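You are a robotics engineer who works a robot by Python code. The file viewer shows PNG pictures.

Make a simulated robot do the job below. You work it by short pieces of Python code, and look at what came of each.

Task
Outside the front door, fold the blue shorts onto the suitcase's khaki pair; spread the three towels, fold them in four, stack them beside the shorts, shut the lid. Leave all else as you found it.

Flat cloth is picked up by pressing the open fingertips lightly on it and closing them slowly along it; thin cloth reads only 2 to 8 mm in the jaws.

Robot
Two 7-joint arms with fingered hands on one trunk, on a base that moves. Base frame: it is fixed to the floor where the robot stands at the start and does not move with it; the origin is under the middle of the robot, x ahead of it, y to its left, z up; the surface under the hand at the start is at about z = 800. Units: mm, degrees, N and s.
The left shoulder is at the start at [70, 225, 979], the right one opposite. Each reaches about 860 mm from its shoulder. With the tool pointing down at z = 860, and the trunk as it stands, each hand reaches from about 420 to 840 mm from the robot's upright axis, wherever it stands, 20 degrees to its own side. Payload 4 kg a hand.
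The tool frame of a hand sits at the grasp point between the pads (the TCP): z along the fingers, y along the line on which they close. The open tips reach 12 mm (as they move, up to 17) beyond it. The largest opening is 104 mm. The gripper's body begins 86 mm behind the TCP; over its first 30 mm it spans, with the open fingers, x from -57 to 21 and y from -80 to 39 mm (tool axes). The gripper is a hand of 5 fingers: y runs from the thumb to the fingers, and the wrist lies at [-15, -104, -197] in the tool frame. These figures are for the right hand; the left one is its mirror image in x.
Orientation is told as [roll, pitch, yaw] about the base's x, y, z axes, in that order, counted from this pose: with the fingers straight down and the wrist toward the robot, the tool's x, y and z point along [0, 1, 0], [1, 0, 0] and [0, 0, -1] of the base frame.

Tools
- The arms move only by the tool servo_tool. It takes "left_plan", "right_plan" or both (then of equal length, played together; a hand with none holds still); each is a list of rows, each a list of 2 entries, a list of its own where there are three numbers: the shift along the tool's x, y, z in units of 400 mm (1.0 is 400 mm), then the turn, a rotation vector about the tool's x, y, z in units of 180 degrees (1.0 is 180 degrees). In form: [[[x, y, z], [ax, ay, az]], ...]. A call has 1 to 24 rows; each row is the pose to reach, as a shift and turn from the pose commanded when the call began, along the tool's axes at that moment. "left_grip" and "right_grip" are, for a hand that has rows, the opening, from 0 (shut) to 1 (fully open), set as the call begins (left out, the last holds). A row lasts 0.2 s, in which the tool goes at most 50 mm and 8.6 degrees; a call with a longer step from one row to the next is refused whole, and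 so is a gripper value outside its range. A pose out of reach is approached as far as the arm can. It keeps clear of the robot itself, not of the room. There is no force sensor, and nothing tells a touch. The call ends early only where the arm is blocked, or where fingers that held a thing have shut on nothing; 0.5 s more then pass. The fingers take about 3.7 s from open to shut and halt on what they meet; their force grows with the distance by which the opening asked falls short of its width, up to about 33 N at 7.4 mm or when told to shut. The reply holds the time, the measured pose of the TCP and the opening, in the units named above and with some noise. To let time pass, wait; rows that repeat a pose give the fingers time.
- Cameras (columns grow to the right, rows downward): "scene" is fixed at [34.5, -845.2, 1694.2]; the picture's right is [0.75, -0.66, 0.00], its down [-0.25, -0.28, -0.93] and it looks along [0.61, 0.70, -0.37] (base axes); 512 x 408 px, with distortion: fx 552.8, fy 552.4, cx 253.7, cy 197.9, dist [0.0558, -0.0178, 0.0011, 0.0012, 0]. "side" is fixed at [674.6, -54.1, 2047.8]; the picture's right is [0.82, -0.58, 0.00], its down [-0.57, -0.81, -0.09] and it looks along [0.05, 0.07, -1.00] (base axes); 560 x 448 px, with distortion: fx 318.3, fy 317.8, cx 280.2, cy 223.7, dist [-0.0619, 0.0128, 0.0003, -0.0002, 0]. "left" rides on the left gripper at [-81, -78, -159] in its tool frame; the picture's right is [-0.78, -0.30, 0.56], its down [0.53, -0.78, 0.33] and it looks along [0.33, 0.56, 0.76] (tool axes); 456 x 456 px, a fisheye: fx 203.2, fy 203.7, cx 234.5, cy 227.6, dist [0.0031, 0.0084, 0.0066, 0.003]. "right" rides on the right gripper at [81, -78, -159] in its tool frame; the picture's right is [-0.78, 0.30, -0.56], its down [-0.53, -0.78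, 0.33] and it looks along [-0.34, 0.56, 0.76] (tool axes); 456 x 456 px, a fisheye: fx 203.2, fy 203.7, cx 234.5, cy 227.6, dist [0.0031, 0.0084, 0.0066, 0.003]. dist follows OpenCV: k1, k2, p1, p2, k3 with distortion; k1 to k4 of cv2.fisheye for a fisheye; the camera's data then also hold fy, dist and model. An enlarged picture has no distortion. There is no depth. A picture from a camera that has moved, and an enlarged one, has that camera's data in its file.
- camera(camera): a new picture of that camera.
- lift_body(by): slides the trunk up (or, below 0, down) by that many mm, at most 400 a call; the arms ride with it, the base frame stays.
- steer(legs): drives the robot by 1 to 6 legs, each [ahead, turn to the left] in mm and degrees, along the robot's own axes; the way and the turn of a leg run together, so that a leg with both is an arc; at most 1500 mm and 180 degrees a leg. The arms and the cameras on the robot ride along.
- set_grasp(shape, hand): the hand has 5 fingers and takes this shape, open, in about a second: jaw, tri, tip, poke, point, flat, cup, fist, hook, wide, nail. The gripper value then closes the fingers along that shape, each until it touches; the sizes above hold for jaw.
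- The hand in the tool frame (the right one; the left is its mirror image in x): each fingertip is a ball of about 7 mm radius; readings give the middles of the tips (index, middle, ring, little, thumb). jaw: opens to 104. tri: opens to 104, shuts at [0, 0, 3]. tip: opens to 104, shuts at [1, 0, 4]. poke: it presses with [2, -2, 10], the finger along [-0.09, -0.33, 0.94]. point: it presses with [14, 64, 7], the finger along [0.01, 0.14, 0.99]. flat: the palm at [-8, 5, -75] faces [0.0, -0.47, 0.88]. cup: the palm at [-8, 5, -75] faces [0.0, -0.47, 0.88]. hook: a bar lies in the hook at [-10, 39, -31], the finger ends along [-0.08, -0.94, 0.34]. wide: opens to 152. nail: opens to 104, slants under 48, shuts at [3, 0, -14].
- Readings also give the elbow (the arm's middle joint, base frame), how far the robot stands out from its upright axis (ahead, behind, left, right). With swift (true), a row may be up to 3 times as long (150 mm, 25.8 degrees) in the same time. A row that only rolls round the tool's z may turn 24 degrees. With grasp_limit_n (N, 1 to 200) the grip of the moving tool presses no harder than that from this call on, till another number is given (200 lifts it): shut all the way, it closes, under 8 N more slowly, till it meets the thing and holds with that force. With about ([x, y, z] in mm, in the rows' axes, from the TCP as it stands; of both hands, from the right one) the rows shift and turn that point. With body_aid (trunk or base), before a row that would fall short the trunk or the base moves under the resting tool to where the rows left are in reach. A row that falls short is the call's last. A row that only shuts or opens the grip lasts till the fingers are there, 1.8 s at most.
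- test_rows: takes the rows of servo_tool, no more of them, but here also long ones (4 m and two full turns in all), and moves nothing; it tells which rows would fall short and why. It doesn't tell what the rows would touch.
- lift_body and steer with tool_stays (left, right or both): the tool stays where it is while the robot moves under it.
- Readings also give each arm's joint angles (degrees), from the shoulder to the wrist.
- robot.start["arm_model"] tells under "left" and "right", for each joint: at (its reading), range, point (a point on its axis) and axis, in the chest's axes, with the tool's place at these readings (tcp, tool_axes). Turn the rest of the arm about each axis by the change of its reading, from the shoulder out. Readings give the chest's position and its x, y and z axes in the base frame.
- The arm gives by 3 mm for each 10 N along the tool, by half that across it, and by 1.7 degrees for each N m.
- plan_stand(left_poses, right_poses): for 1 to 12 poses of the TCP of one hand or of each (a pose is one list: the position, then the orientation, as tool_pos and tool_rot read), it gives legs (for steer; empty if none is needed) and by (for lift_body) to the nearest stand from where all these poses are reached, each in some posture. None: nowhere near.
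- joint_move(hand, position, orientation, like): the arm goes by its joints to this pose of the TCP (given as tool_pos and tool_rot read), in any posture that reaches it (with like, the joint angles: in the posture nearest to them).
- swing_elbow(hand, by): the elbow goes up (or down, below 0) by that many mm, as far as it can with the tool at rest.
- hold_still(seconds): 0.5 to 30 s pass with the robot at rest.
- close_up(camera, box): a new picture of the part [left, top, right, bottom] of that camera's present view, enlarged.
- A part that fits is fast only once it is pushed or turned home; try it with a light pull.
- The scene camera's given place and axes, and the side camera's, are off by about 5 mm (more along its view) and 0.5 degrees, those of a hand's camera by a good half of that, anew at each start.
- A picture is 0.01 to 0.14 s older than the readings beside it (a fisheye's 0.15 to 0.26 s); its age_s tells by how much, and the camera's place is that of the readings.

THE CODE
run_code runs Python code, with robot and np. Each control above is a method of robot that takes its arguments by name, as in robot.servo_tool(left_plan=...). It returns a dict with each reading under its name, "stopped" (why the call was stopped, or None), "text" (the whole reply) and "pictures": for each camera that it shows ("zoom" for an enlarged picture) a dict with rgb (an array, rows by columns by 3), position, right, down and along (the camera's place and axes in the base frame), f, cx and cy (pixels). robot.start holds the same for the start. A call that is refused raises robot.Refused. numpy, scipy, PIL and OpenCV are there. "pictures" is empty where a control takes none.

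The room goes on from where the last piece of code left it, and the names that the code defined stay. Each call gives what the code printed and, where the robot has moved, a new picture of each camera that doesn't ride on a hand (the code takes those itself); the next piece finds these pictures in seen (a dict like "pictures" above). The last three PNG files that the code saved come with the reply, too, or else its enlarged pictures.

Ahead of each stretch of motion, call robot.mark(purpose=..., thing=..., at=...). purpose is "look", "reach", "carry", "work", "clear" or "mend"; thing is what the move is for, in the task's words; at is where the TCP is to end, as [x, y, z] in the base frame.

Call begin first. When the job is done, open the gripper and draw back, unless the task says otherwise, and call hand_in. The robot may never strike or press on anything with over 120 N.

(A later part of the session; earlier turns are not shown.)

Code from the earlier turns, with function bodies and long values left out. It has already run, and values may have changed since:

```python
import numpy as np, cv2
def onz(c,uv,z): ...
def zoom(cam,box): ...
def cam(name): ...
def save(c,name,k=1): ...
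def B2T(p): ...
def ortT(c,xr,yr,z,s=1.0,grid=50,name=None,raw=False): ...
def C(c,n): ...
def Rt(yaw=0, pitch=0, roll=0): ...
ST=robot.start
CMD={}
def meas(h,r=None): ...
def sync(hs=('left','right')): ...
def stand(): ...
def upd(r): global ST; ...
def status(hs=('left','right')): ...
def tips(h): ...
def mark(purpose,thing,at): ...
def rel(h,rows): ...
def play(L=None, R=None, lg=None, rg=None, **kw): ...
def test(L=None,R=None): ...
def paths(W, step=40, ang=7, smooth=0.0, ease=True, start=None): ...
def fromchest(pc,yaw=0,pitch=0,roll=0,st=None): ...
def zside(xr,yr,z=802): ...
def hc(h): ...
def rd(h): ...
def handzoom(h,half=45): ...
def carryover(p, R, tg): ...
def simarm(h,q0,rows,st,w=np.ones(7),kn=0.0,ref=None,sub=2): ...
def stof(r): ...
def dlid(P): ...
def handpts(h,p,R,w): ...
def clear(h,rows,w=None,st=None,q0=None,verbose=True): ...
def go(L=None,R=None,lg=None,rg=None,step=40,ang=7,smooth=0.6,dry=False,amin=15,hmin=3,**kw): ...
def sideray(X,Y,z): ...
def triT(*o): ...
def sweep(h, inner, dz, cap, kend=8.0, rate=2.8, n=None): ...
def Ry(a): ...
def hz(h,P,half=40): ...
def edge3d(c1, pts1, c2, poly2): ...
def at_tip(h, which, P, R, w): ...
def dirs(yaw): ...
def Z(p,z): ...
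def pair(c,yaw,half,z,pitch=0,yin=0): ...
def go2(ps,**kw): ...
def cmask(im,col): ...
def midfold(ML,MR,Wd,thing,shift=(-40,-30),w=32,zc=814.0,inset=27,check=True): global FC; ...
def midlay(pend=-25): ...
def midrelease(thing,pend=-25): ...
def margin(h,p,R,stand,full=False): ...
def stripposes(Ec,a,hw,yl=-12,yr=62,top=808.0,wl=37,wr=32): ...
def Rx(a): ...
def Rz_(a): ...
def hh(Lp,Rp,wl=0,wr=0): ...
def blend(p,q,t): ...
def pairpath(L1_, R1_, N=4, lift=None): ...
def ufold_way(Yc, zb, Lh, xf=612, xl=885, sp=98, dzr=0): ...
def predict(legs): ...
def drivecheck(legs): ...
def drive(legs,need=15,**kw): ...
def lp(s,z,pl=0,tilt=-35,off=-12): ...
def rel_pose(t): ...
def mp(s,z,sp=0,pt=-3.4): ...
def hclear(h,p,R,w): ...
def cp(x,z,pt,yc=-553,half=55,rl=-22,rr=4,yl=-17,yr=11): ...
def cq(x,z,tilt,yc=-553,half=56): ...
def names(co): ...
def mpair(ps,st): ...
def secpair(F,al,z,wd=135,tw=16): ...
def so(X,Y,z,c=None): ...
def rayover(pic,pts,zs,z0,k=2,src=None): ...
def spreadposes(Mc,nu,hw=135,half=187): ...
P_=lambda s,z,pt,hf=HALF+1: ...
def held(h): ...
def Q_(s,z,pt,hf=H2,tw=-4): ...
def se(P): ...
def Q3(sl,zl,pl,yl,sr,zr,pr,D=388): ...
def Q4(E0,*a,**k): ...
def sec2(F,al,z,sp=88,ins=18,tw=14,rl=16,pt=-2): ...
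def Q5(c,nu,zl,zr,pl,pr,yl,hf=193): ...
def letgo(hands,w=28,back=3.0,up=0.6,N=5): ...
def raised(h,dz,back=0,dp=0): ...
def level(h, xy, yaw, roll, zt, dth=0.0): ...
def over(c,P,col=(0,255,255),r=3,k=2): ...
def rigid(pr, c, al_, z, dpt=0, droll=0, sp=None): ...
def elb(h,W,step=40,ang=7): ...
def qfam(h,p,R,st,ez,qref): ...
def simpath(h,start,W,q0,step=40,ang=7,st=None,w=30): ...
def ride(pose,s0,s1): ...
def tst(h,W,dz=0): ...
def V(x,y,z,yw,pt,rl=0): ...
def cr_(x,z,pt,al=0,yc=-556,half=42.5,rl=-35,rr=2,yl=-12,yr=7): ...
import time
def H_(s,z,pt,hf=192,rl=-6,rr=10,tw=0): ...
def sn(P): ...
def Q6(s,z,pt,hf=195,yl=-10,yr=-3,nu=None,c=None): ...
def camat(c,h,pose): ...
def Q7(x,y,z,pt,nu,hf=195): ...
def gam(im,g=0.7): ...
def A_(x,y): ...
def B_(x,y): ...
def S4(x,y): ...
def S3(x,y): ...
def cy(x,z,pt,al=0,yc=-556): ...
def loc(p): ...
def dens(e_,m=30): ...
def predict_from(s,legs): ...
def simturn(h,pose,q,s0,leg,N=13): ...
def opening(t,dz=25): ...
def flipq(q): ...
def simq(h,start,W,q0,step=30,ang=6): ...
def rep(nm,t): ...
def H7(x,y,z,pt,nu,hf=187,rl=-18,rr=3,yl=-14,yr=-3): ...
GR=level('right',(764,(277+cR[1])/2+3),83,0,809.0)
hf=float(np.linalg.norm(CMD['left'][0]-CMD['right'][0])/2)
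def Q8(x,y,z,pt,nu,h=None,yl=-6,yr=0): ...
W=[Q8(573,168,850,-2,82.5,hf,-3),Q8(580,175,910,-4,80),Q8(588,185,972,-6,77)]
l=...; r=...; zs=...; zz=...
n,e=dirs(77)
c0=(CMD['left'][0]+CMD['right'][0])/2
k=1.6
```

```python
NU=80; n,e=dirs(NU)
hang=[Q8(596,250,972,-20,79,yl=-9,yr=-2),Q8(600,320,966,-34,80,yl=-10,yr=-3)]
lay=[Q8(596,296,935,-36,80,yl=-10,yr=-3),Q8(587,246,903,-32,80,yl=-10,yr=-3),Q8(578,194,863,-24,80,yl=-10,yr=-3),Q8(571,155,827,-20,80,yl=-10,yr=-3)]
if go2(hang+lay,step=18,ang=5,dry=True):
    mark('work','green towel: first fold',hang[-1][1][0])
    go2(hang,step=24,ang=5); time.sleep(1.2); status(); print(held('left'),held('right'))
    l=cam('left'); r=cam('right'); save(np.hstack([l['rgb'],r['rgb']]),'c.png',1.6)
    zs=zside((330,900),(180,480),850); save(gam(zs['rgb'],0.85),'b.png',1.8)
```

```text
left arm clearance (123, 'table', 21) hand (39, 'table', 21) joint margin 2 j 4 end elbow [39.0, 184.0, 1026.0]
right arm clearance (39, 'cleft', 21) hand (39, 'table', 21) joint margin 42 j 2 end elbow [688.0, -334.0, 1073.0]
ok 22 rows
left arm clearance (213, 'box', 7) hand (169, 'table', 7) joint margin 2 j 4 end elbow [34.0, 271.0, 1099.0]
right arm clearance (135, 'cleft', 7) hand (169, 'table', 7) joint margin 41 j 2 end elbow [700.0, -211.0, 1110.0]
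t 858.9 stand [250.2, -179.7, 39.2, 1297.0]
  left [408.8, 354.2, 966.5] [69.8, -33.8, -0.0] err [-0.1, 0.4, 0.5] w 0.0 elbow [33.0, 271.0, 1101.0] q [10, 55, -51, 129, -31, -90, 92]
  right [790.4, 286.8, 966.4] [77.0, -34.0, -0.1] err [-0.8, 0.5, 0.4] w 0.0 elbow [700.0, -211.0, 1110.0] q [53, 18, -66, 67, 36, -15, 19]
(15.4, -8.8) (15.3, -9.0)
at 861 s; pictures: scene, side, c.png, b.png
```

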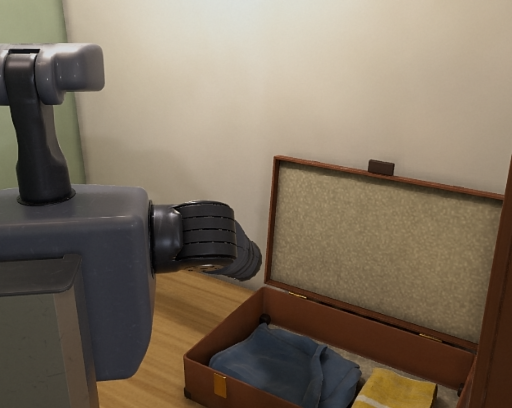

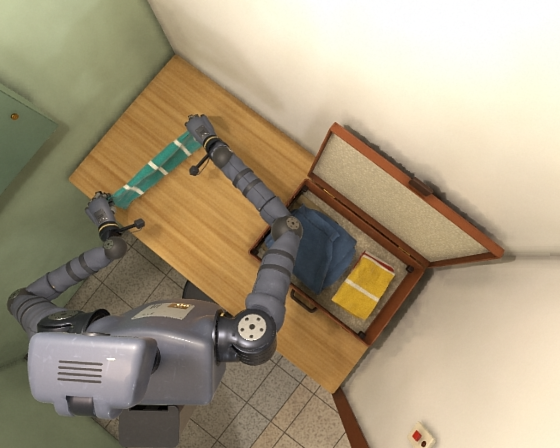

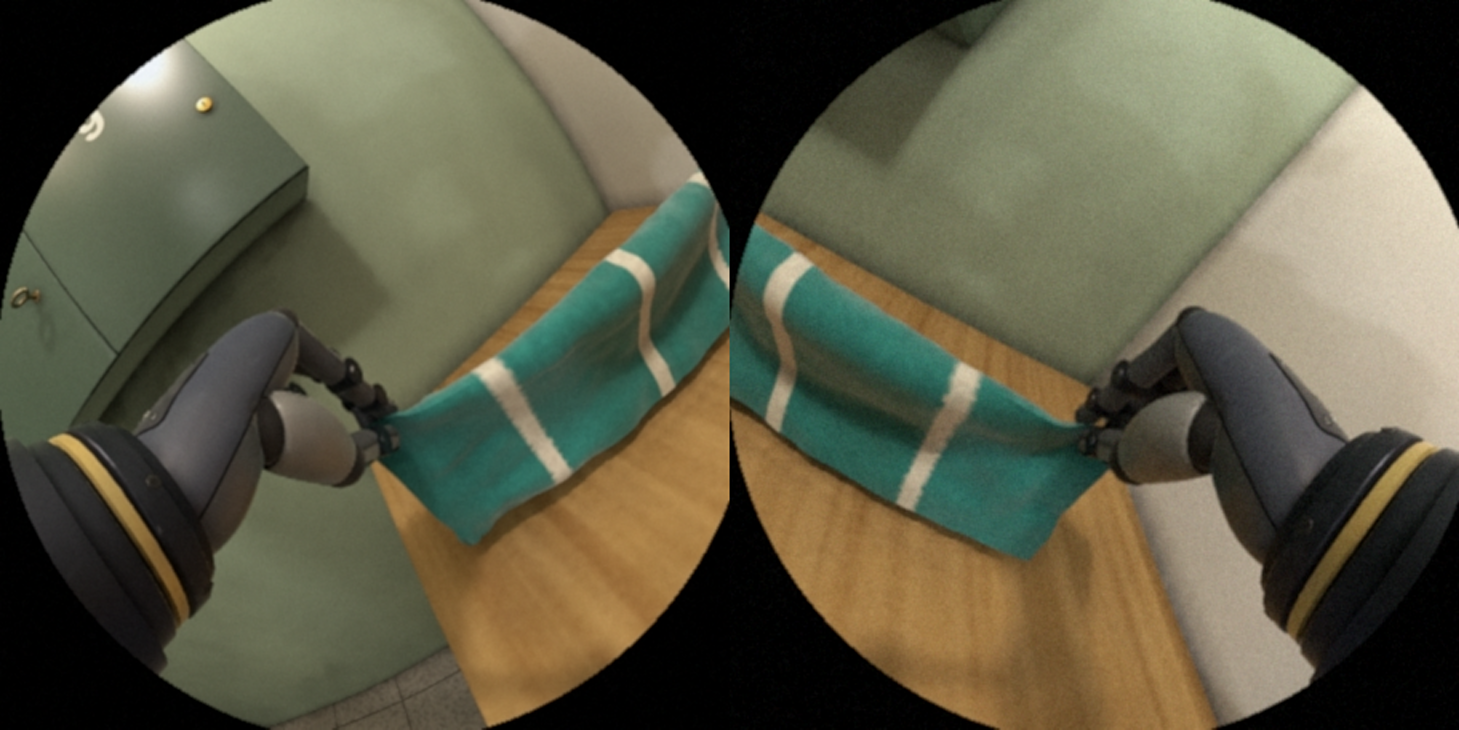

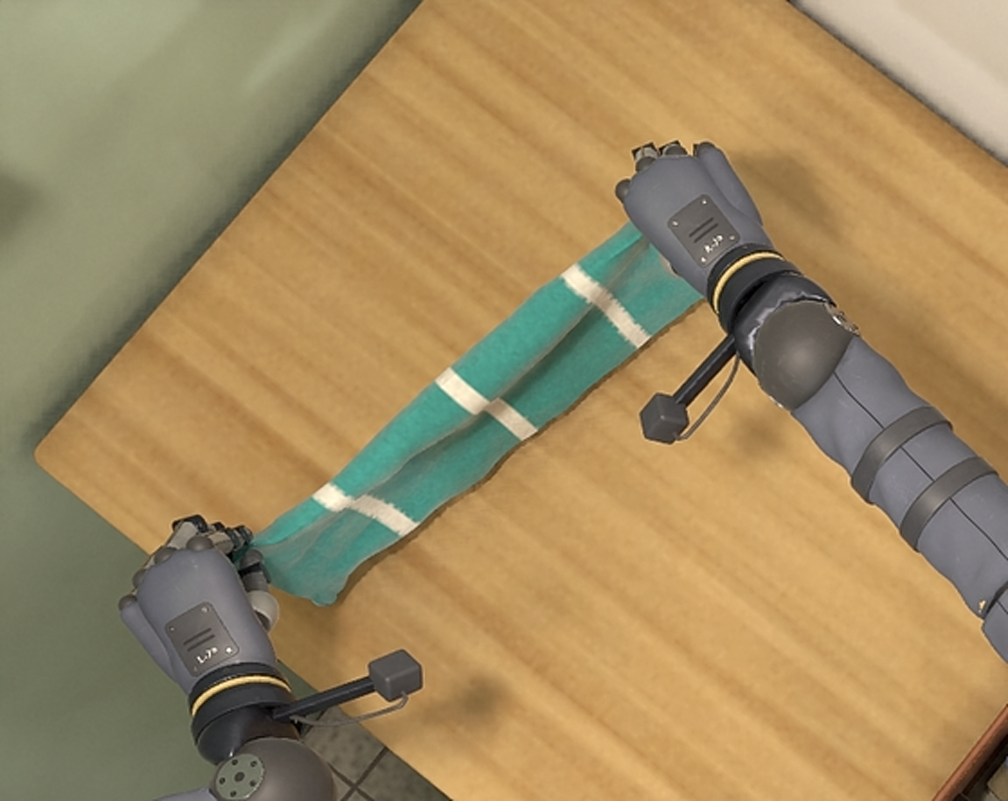

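```python
lay=[Q8(599,312,948,-36,80,yl=-10,yr=-3),Q8(588,252,928,-34,80,yl=-10,yr=-3),Q8(578,196,880,-26,80,yl=-10,yr=-3),Q8(571,153,827,-20,80,yl=-10,yr=-3)]
if go2(lay,step=[12,22,20,16],ang=5,dry=True):
    mark('work','green towel: first fold, lay down',lay[-1][1][0])
    go2(lay,step=[12,22,20,16],ang=5); status(); print(held('left'),held('right'))
    zs=zside((330,900),(60,420),810); ortT(zs,(330,860),(60,360),808,s=2.2,name='b.png')
    z1=zside((700,840),(150,300),808); z2=zside((330,470),(190,350),808); save(gam(np.hstack([z1['rgb'],z2['rgb']]),0.85),'a.png',1.4)
    l=cam('left'); r=cam('right'); save(np.hstack([l['rgb'],r['rgb']]),'c.png',1.6)
```

```text
left arm clearance (123, 'table', 13) hand (39, 'table', 13) joint margin 15 j 4 end elbow [39.0, 182.0, 1026.0]
right arm clearance (39, 'cleft', 13) hand (39, 'table', 13) joint margin 41 j 2 end elbow [689.0, -336.0, 1073.0]
ok 14 rows
left arm clearance (123, 'table', 13) hand (39, 'table', 13) joint margin 15 j 4 end elbow [39.0, 182.0, 1026.0]
right arm clearance (39, 'cleft', 13) hand (39, 'table', 13) joint margin 41 j 2 end elbow [689.0, -336.0, 1073.0]
t 864.7 stand [250.1, -179.5, 39.2, 1297.5]
  left [379.3, 187.0, 827.6] [69.8, -19.8, 0.1] err [-0.5, 0.3, 0.6] w 0.0 elbow [38.0, 182.0, 1026.0] q [-3, 38, -64, 121, -43, -94, 99]
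  right [761.6, 119.9, 827.0] [77.0, -19.8, 0.0] err [-0.6, 0.6, 0.0] w 0.0 elbow [688.0, -336.0, 1073.0] q [36, 35, -66, 82, 33, -18, 18]
(16.8, -10.1) (15.3, -9.0)
at 865 s; pictures: scene, side, b.png, a.png, c.png
```

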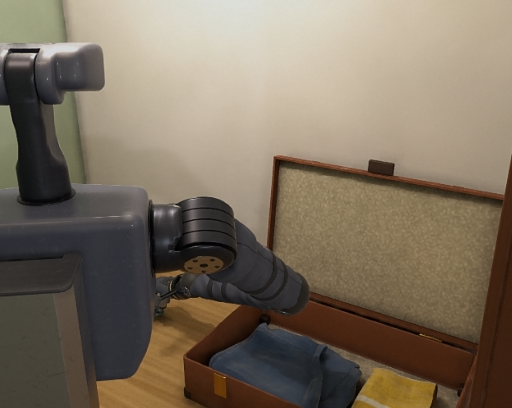

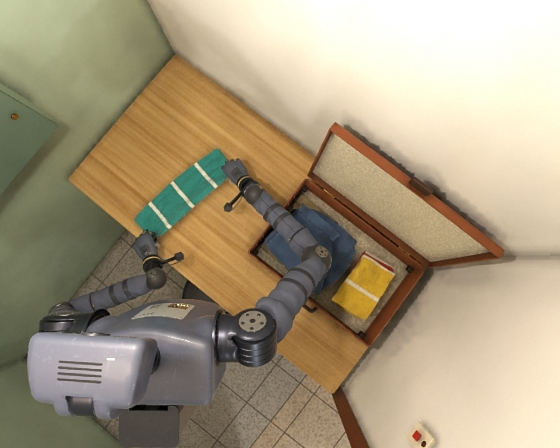

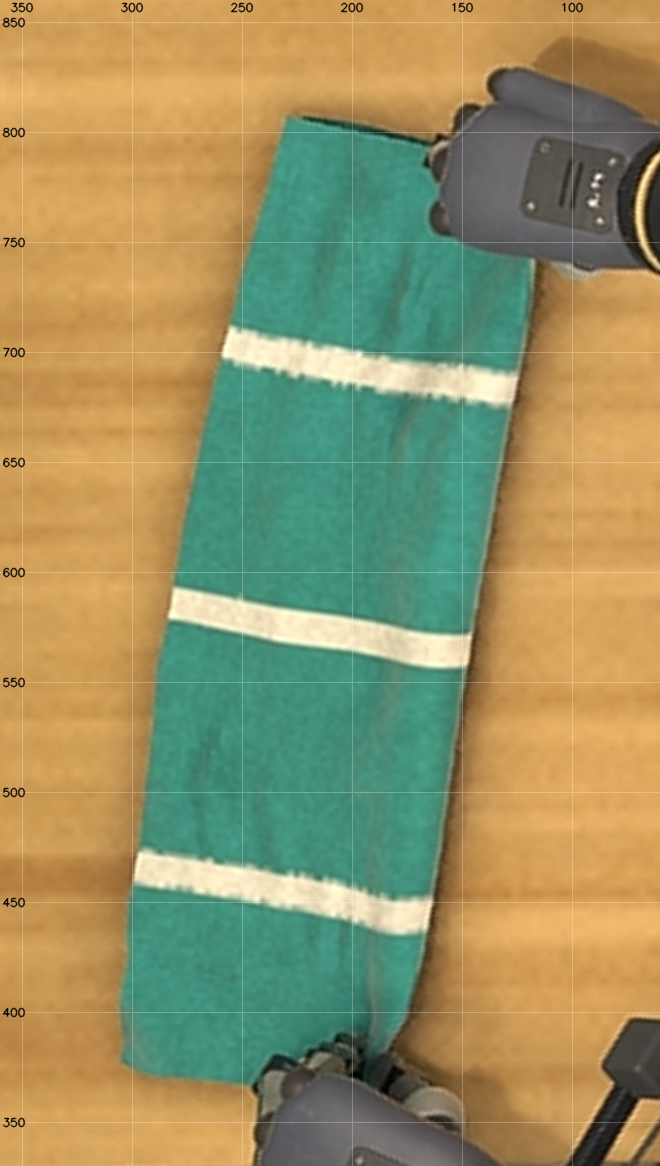

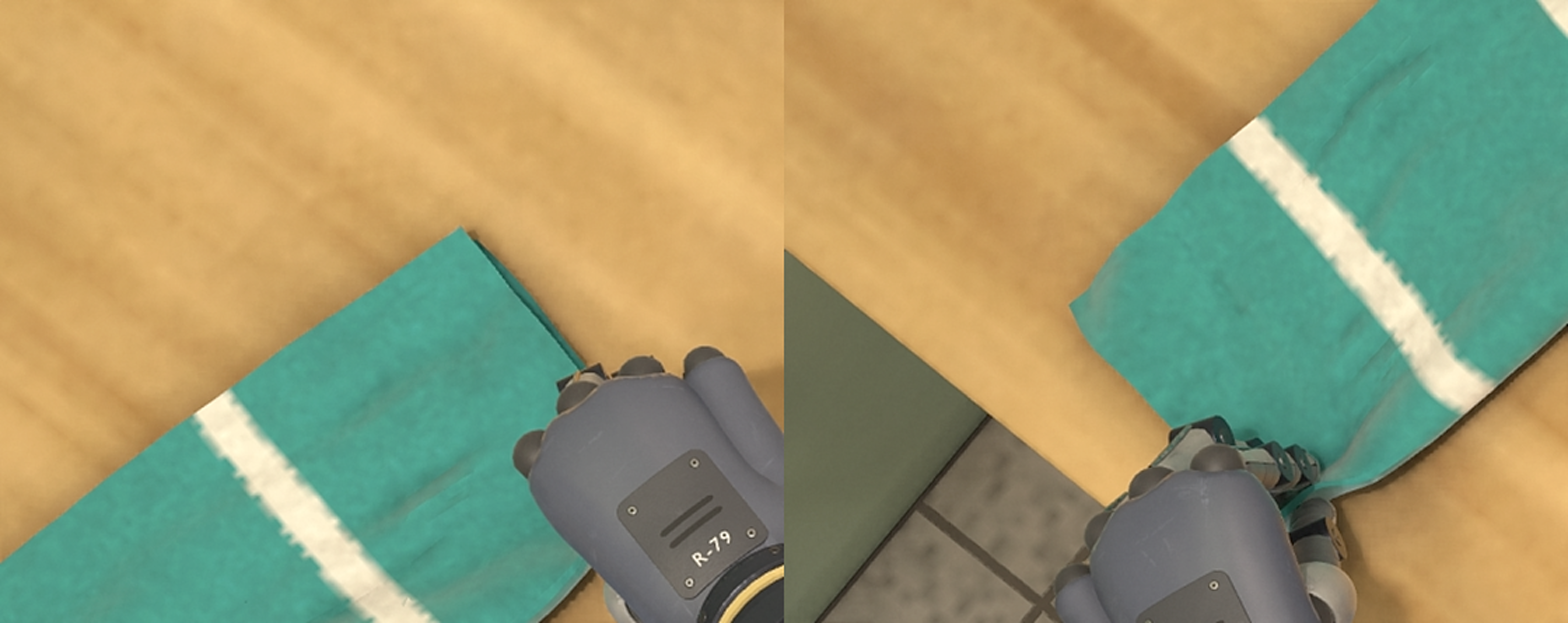

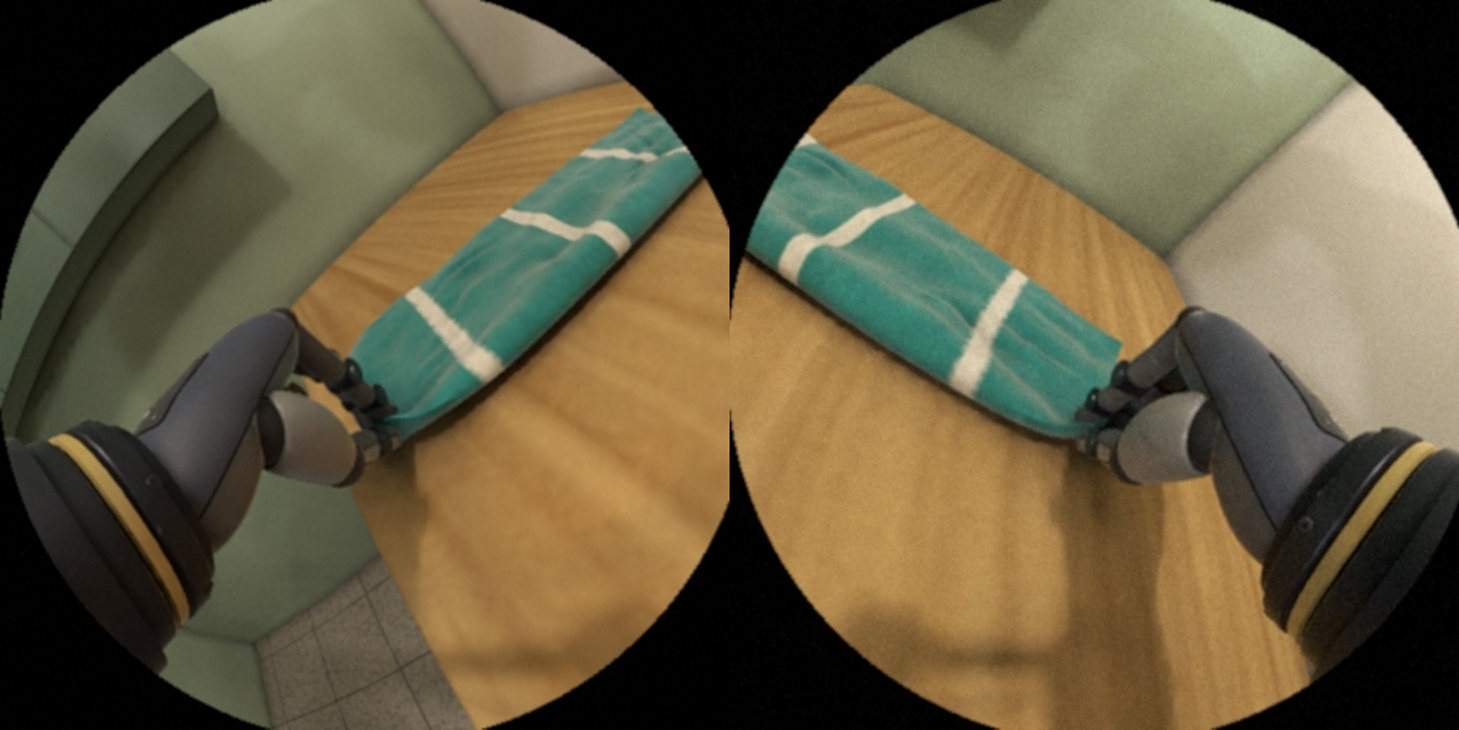

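```python
mark('clear','green towel: let go after the first fold',CMD['right'][0]+[0,-14,4])
r_=letgo(['left','right']); print(r_.get('stopped')); time.sleep(0.4)
L1=[raised('left',48,0,8)]; R1=[raised('right',48,0,6)]
go(L=L1,R=R1,step=24); status()
zs=zside((330,900),(60,420),810); ortT(zs,(330,860),(60,360),808,s=2.2,name='b.png')
l=cam('left'); r=cam('right'); save(np.hstack([l['rgb'],r['rgb']]),'c.png',1.6)
a=hz('left',np.array([385,260,810.]),50); save(gam(a['rgb']),'a.png',1.6)
```

```text
None
left arm clearance (161, 'table', 0) hand (67, 'table', 0) joint margin 11 j 4 end elbow [37.0, 188.0, 1030.0]
right arm clearance (67, 'cleft', 0) hand (66, 'table', 0) joint margin 51 j 4 end elbow [709.0, -348.0, 1101.0]
t 866.9 stand [250.1, -179.8, 39.2, 1297.1]
  left [374.0, 173.0, 878.5] [69.9, -12.0, -0.1] err [-0.8, 0.4, 0.5] w 27.9 elbow [37.0, 192.0, 1032.0] q [-2, 40, -61, 134, -33, -102, 91]
  right [758.6, 104.8, 877.9] [76.9, -13.9, 0.1] err [-0.2, 0.1, -0.1] w 29.1 elbow [710.0, -348.0, 1100.0] q [41, 40, -66, 93, 38, -32, 20]
at 867 s; pictures: scene, side, b.png, c.png, a.png
```

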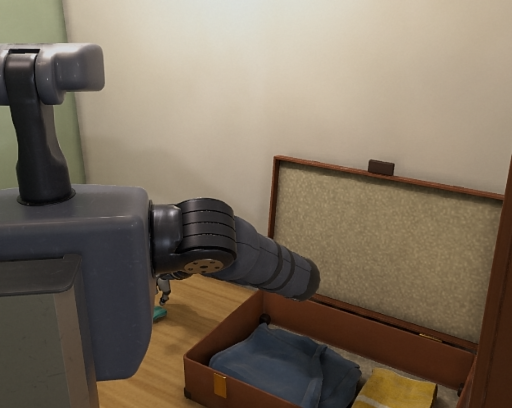

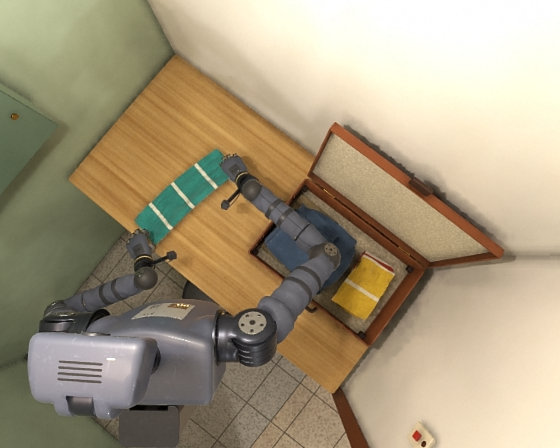

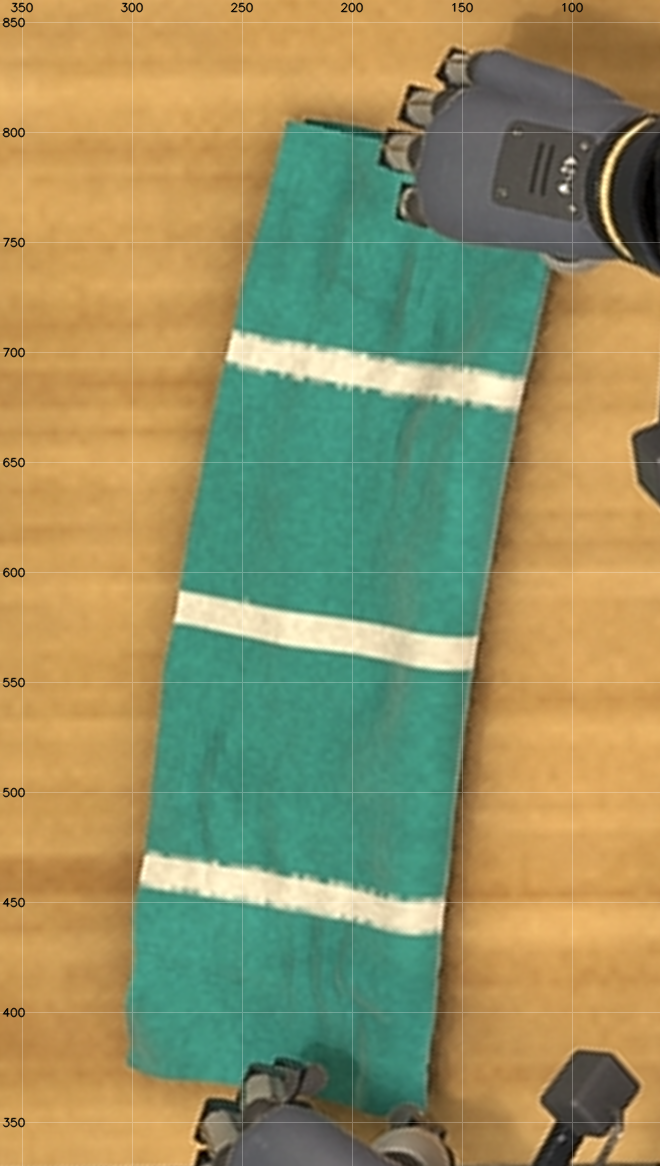

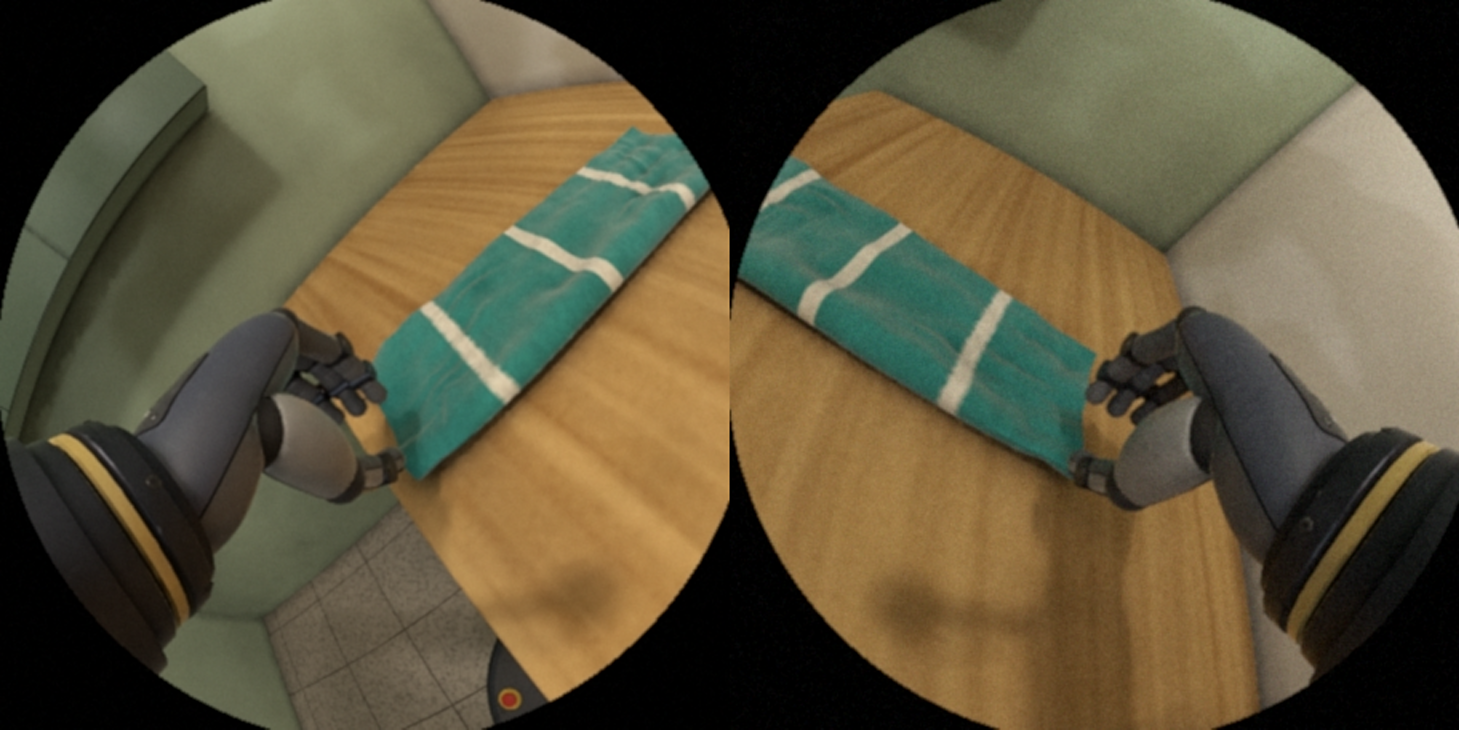

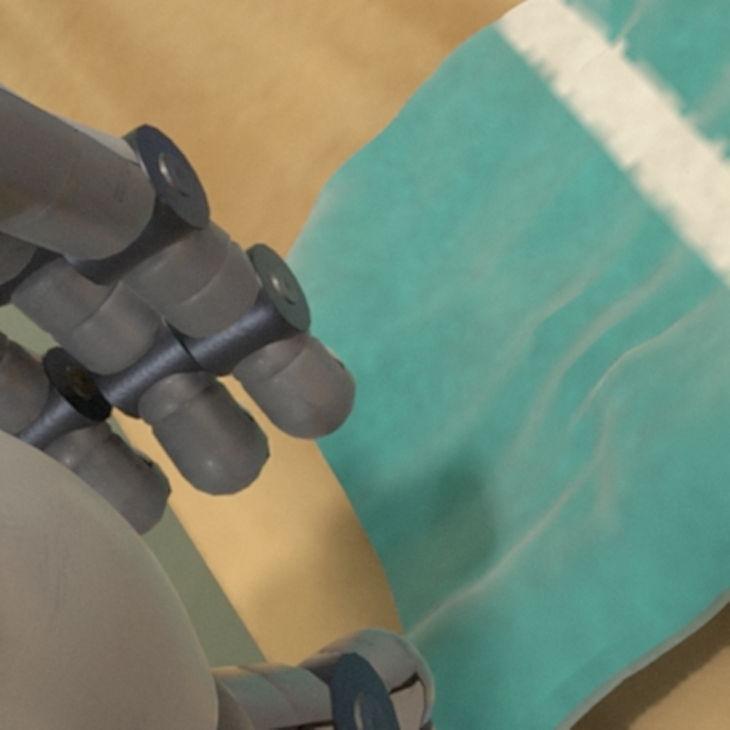

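```python
al=-9.3; xyL=np.array([580.,255.]); xyR=np.array([566.,163.])
hov=((Z(xyL,880),Rt(al-11,-2,-17)),(Z(xyR,880),Rt(al+10,-2,18)))
L_=[V(450,245,905,35,-8,-10),V(535,270,900,-2,-4,-17),hov[0]]
R_=[V(690,125,905,45,-8,10),V(605,140,900,14,-4,18),hov[1]]
o=paths({'left':L_,'right':R_},40,7,0.6); print([hh(a_,b_,65,65) for a_,b_ in zip(o['left'],o['right'])])
if go(L=L_,R=R_,lg=65,rg=65,dry=True):
    mark('reach','green towel: middle of the strip for the second fold',Z(xyR,820))
    go(L=L_,R=R_,lg=65,rg=65); status()
    l=cam('left'); r=cam('right'); save(np.hstack([l['rgb'],r['rgb']]),'c.png',1.6)
    a=ortT(l,(490,670),(110,330),812,s=3,grid=20); b=ortT(r,(490,670),(110,330),812,s=3,grid=20); save(np.hstack([a,b]),'a.png')
    zs=zside((330,900),(60,420),810); ortT(zs,(330,860),(60,360),808,s=2.2,name='b.png')
```

```text
[189, 178, 168, 159, 152, 144, 129, 114, 99, 85, 75, 62, 41, 23, 18]
left arm clearance (137, 'box', 11) hand (94, 'table', 0) joint margin 9 j 4 end elbow [203.0, 328.0, 1142.0]
right arm clearance (26, 'front', 11) hand (93, 'table', 0) joint margin 18 j 2 end elbow [496.0, -213.0, 985.0]
ok 15 rows
left arm clearance (137, 'box', 11) hand (94, 'table', 0) joint margin 9 j 4 end elbow [203.0, 328.0, 1142.0]
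right arm clearance (26, 'front', 11) hand (93, 'table', 0) joint margin 18 j 2 end elbow [496.0, -213.0, 985.0]
t 870.3 stand [250.0, -179.8, 39.2, 1298.0]
  left [579.5, 255.1, 880.6] [-20.5, -1.9, -17.0] err [-0.5, 0.1, 0.6] w 66.0 elbow [203.0, 328.0, 1144.0] q [53, 40, -73, 77, 102, -50, -36]
  right [565.3, 162.9, 880.2] [0.6, -2.2, 18.0] err [-0.7, -0.1, 0.2] w 64.2 elbow [514.0, -211.0, 990.0] q [19, -3, -60, 95, -27, -96, 99]
at 870 s; pictures: scene, side, c.png, a.png, b.png
```

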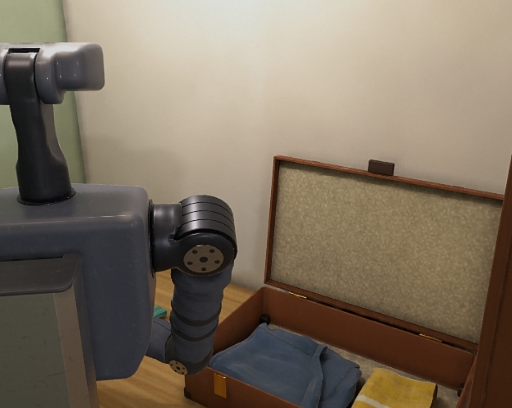

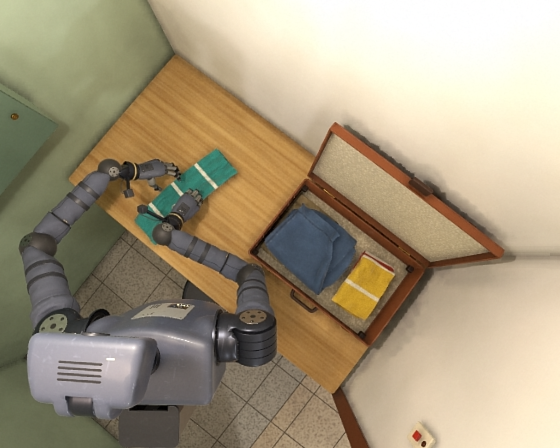

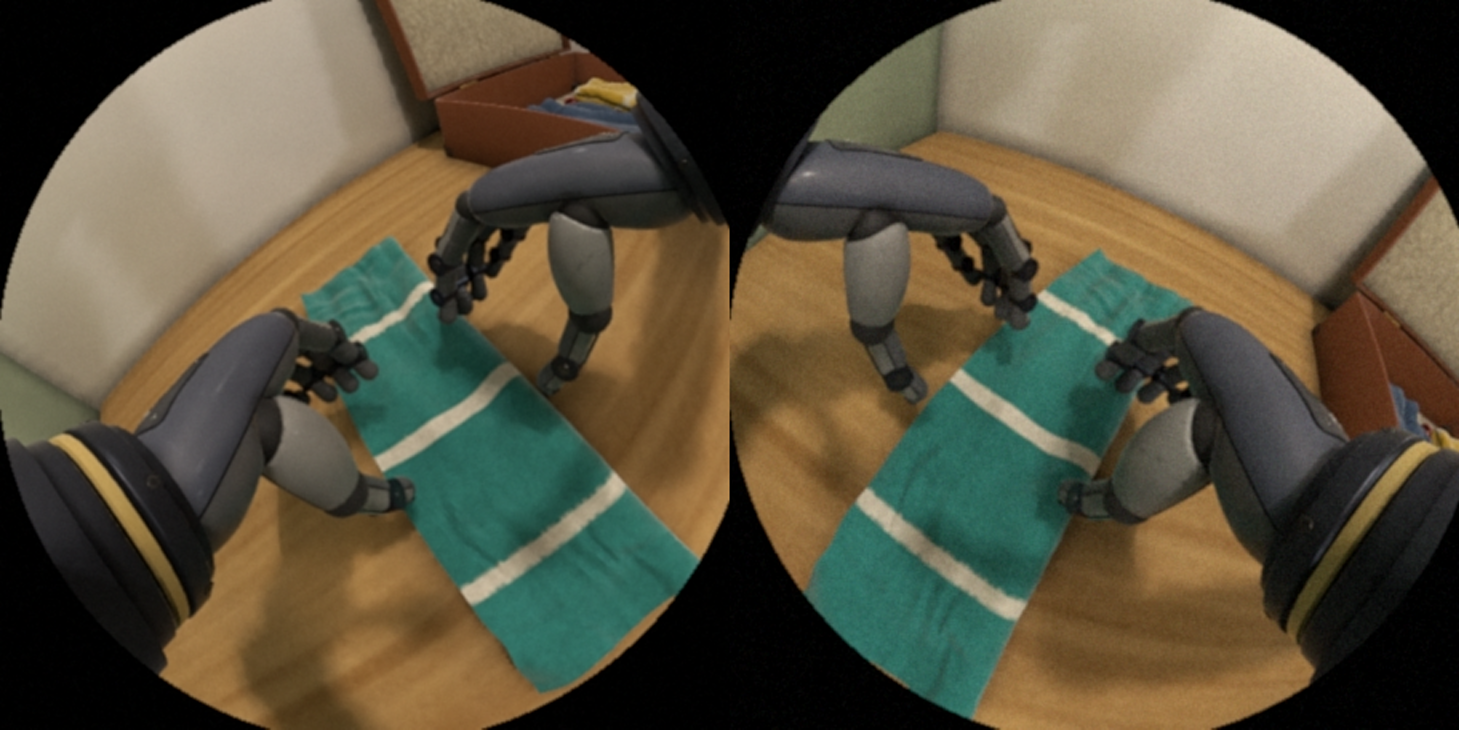

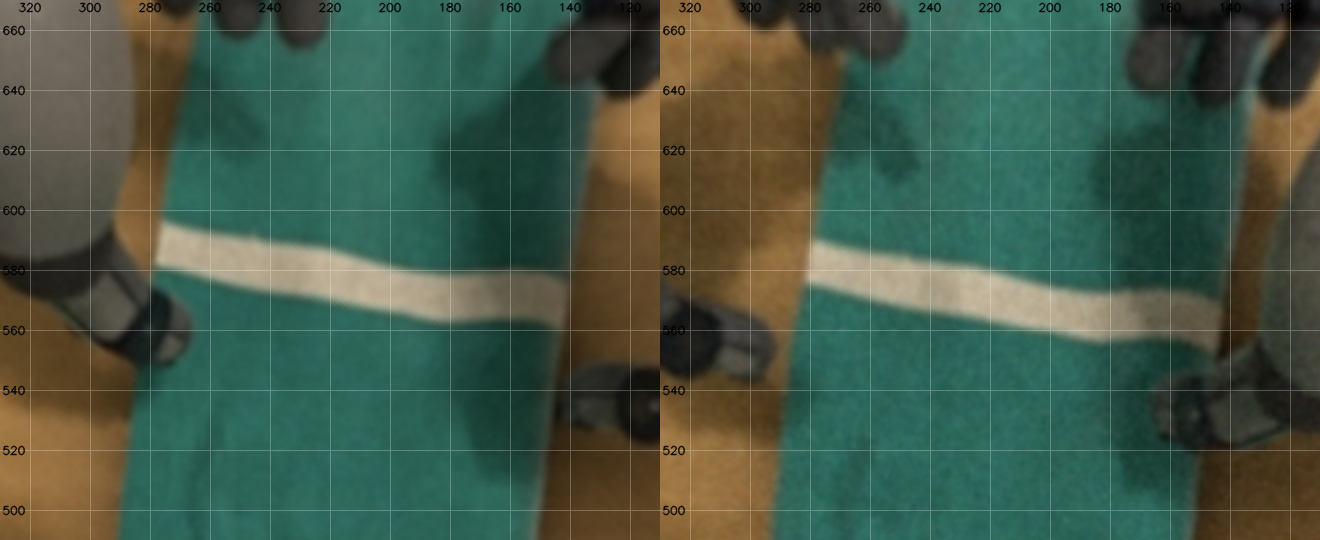

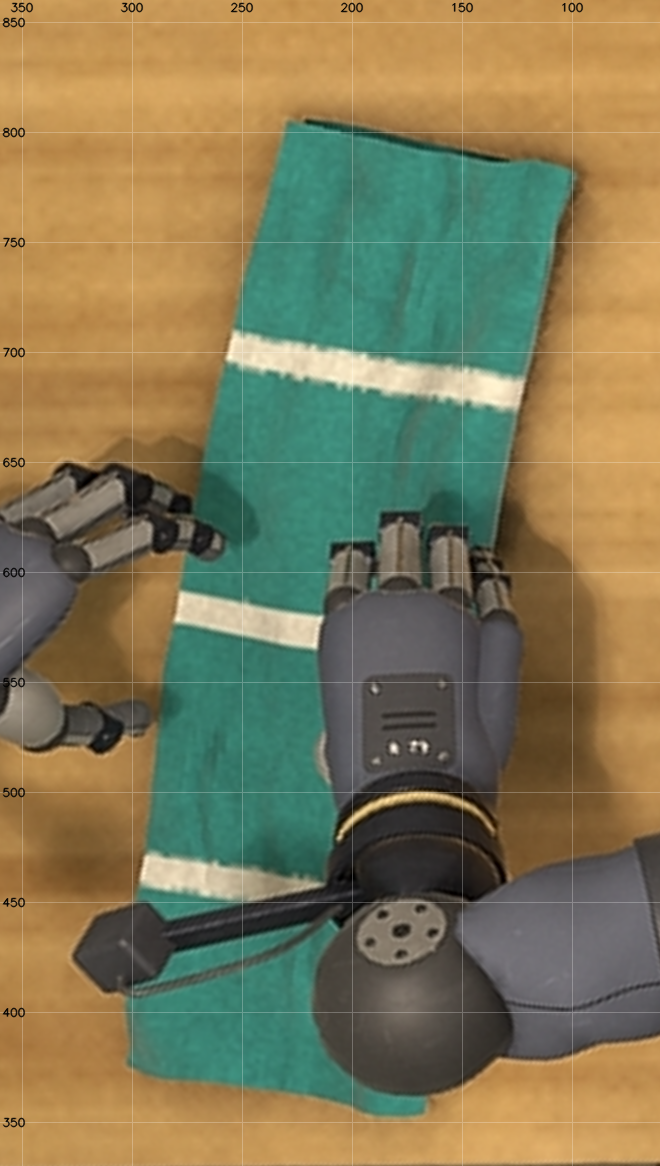

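```python
xyL=np.array([580.,253.5]); xyR=np.array([566.5,164.5])
GL=level('left',xyL,al-10,-17,813.2); GR=level('right',xyR,al+10,18,812.6); print(hh(GL,GR,65,65),hh(GL,GR))
go(L=[(GL[0]+[0,0,22],GL[1]),GL],R=[(GR[0]+[0,0,22],GR[1]),GR],step=14,hmin=-20,dry=True)
GP=(GL,GR); cG=(GL[0]+GR[0])/2; hfG=float(np.linalg.norm((GL[0]-GR[0])[:2])/2); print(hfG)
leg=[[-30,-66]]; K=predict(leg); S0=stand()
car=tuple(ride(p,K,S0) for p in cr_(545,1140,-22,-6,half=hfG))
Wc=[rigid(GP,cG,al,850),rigid(GP,cG,al,920),rigid(GP,cG+[3,-3,0],al+2,985,dpt=-8),rigid(GP,cG+[12,-15,0],al+10,1048,dpt=-14,droll=-3),rigid(GP,[645,115],al+36,1100,dpt=-18,droll=-10),car]
for h,i in (('left',0),('right',1)):
    q=simpath(h,CMD[h],[GP[i]],ST[h+'_joint angles'],w=0); simpath(h,GP[i],[w[i] for w in Wc],q,step=26,ang=6,w=0)
```

```text
left pitch -2.9 tcp z 818.3 tips z [818.3 813.2 812.2 819.  813.2]
right pitch -3.8 tcp z 817.4 tips z [818.5 812.6 812.4 818.3 812.6]
15 15
left arm clearance (142, 'box', 0) hand (38, 'table', 5) joint margin 58 j 2 end elbow [213.0, 308.0, 1113.0]
right arm clearance (42, 'front', 1) hand (36, 'table', 5) joint margin 20 j 2 end elbow [507.0, -218.0, 986.0]
ok 6 rows
45.009026872395275
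left arm clearance (142, 'table', 1) hand (38, 'table', 1) joint margin 58 j 2 end elbow [213.0, 308.0, 1113.0]
   elbows [[208, 319, 1128]] q [47, 35, -72, 68, 104, -46, -45]
left arm clearance (117, 'box', 6) hand (51, 'table', 0) joint margin 14 j 4 end elbow [362.0, 191.0, 1083.0]
   elbows [[210, 312, 1119], [190, 339, 1162], [146, 350, 1187], [151, 351, 1189], [238, 303, 1116], [350, 206, 1084]] q [48, 2, -72, 123, -9, -97, 93]
right arm clearance (42, 'front', 0) hand (37, 'table', 1) joint margin 20 j 2 end elbow [507.0, -218.0, 986.0]
   elbows [[511, -216, 988]] q [17, -3, -62, 84, -30, -86, 106]
right arm clearance (43, 'front', 0) hand (49, 'table', 0) joint margin 2 j 6 end elbow [680.0, -521.0, 1196.0]
   elbows [[508, -216, 987], [518, -195, 996], [554, -175, 1016], [629, -235, 1033], [683, -358, 1073], [684, -506, 1177]] q [15, 71, -10, 135, 61, -51, 25]
at 870 s; pictures: scene, side
```

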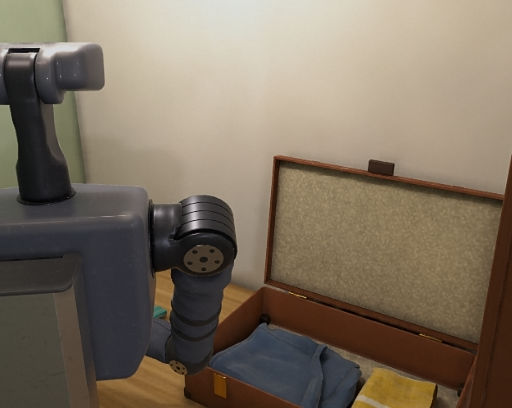

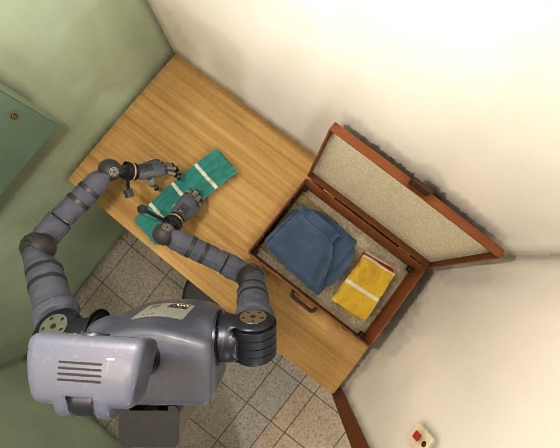

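```python
mark('reach','green towel: pinch at the middle stripe',GR[0])
r_=go(L=[(GL[0]+[0,0,22],GL[1]),GL],R=[(GR[0]+[0,0,22],GR[1]),GR],step=14,hmin=-20); status()
dz=[ (meas(h)[0]-CMD[h][0])[2] for h in('left','right')]; print(tips('left').round(1)); print(tips('right').round(1))
if min(dz)>0.8:
    mark('work','green towel: pinch both layers',GR[0])
    r_=play(L=[CMD['left']]*5,R=[CMD['right']]*5,lg=0,rg=0); time.sleep(1.2); status(); print(held('left'),held('right'))
l=cam('left'); r=cam('right'); save(np.hstack([l['rgb'],r['rgb']]),'c.png',1.6)
```

```text
left arm clearance (142, 'box', 0) hand (38, 'table', 5) joint margin 58 j 2 end elbow [213.0, 308.0, 1113.0]
right arm clearance (42, 'front', 1) hand (36, 'table', 5) joint margin 20 j 2 end elbow [507.0, -218.0, 986.0]
t 872.3 stand [249.3, -180.1, 39.2, 1297.3]
  left [580.1, 253.4, 820.2] [-19.4, -3.0, -17.1] err [0.1, -0.1, 1.9] w 66.0 elbow [213.0, 307.0, 1112.0] q [47, 36, -72, 68, 104, -46, -45]
  right [565.1, 164.8, 818.8] [0.8, -3.8, 18.1] err [-1.4, 0.3, 1.4] w 64.5 elbow [518.0, -215.0, 989.0] q [19, -2, -64, 85, -27, -88, 108]
[[615.9 233.8 820.3]
 [620.5 249.9 815.4]
 [625.9 263.8 815.3]
 [632.4 281.1 820.8]
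 [541.1 266.7 815. ]]
[[605.8 171.8 819.9]
 [605.5 156.2 814.2]
 [606.4 139.8 813.8]
 [607.5 120.  819.7]
 [525.2 165.3 813.3]]
t 876.2 stand [249.3, -180.5, 39.2, 1297.2]
  left [580.1, 252.0, 820.4] [-19.5, -3.2, -17.2] err [0.1, -1.5, 2.1] w 0.0 elbow [212.0, 307.0, 1111.0] q [47, 36, -72, 68, 104, -46, -45]
  right [565.3, 166.0, 819.9] [0.8, -3.9, 18.3] err [-1.2, 1.5, 2.5] w 0.0 elbow [518.0, -215.0, 989.0] q [19, -2, -64, 85, -27, -88, 108]
(18.9, -14.5) (19.1, -12.8)
at 876 s; pictures: scene, side, c.png
```

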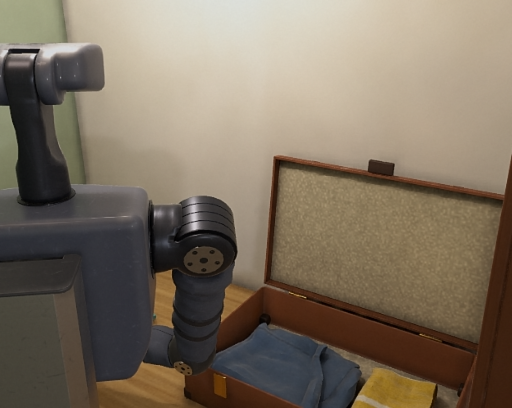

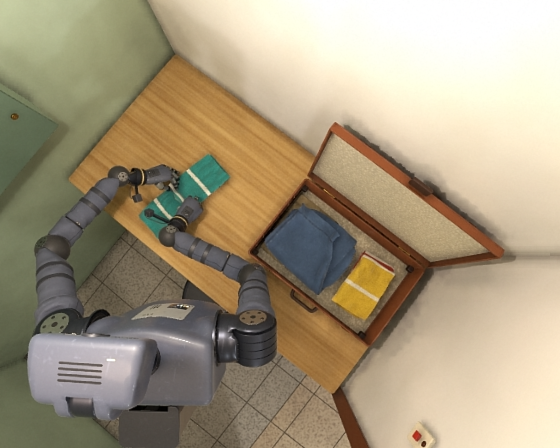

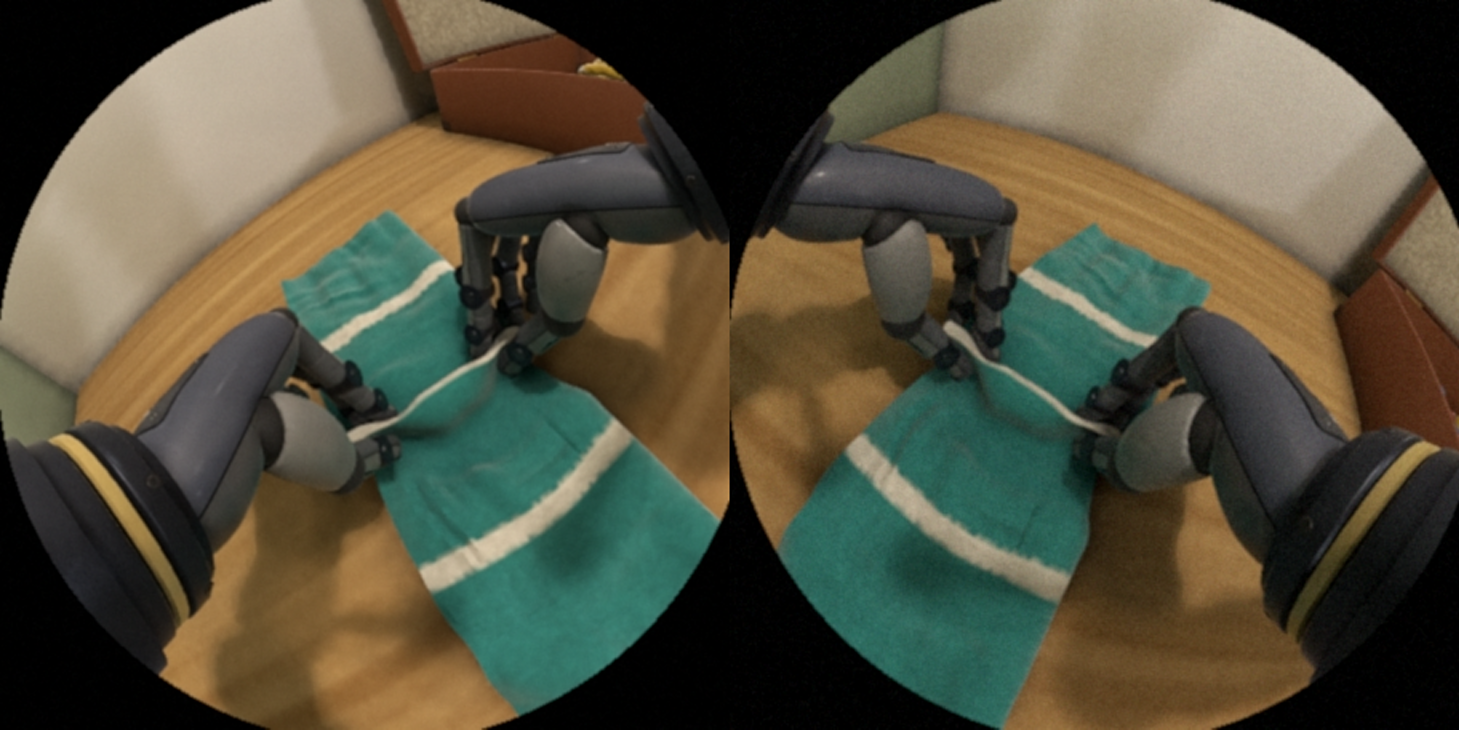

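```python
if go2(Wc,step=[16,20,24,26,28,28],ang=6,dry=True,hmin=-20):
    mark('work','green towel: second fold, lift by the middle',Wc[3][1][0])
    go2(Wc[:4],step=[16,20,24,26],ang=6,hmin=-20); time.sleep(0.6); status(); print(held('left'),held('right'))
    l=cam('left'); r=cam('right'); save(np.hstack([l['rgb'],r['rgb']]),'c.png',1.6)
    zs=zside((420,760),(80,380),900); save(gam(zs['rgb'],0.85),'b.png',1.8)
```

```text
left arm clearance (118, 'box', 8) hand (46, 'table', 0) joint margin 15 j 4 end elbow [361.0, 189.0, 1082.0]
right arm clearance (39, 'front', 0) hand (45, 'table', 0) joint margin 1 j 6 end elbow [684.0, -528.0, 1225.0]
ok 23 rows
left arm clearance (118, 'box', 8) hand (46, 'table', 0) joint margin 42 j 4 end elbow [138.0, 350.0, 1190.0]
right arm clearance (39, 'front', 0) hand (45, 'table', 0) joint margin 0 j 6 end elbow [578.0, -169.0, 1030.0]
t 879.1 stand [250.0, -179.5, 39.2, 1298.0]
  left [584.1, 239.0, 1048.2] [-10.1, -17.0, -20.1] err [-0.6, -0.0, 0.2] w 0.0 elbow [138.0, 351.0, 1193.0] q [57, 54, -66, 102, 104, -41, -17]
  right [585.6, 149.6, 1048.2] [10.0, -17.8, 15.2] err [-0.2, 0.6, 0.2] w 0.0 elbow [579.0, -169.0, 1030.0] q [34, -1, -65, 114, -28, -115, 81]
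(18.3, -14.2) (19.1, -12.1)
at 880 s; pictures: scene, side, c.png, b.png
```

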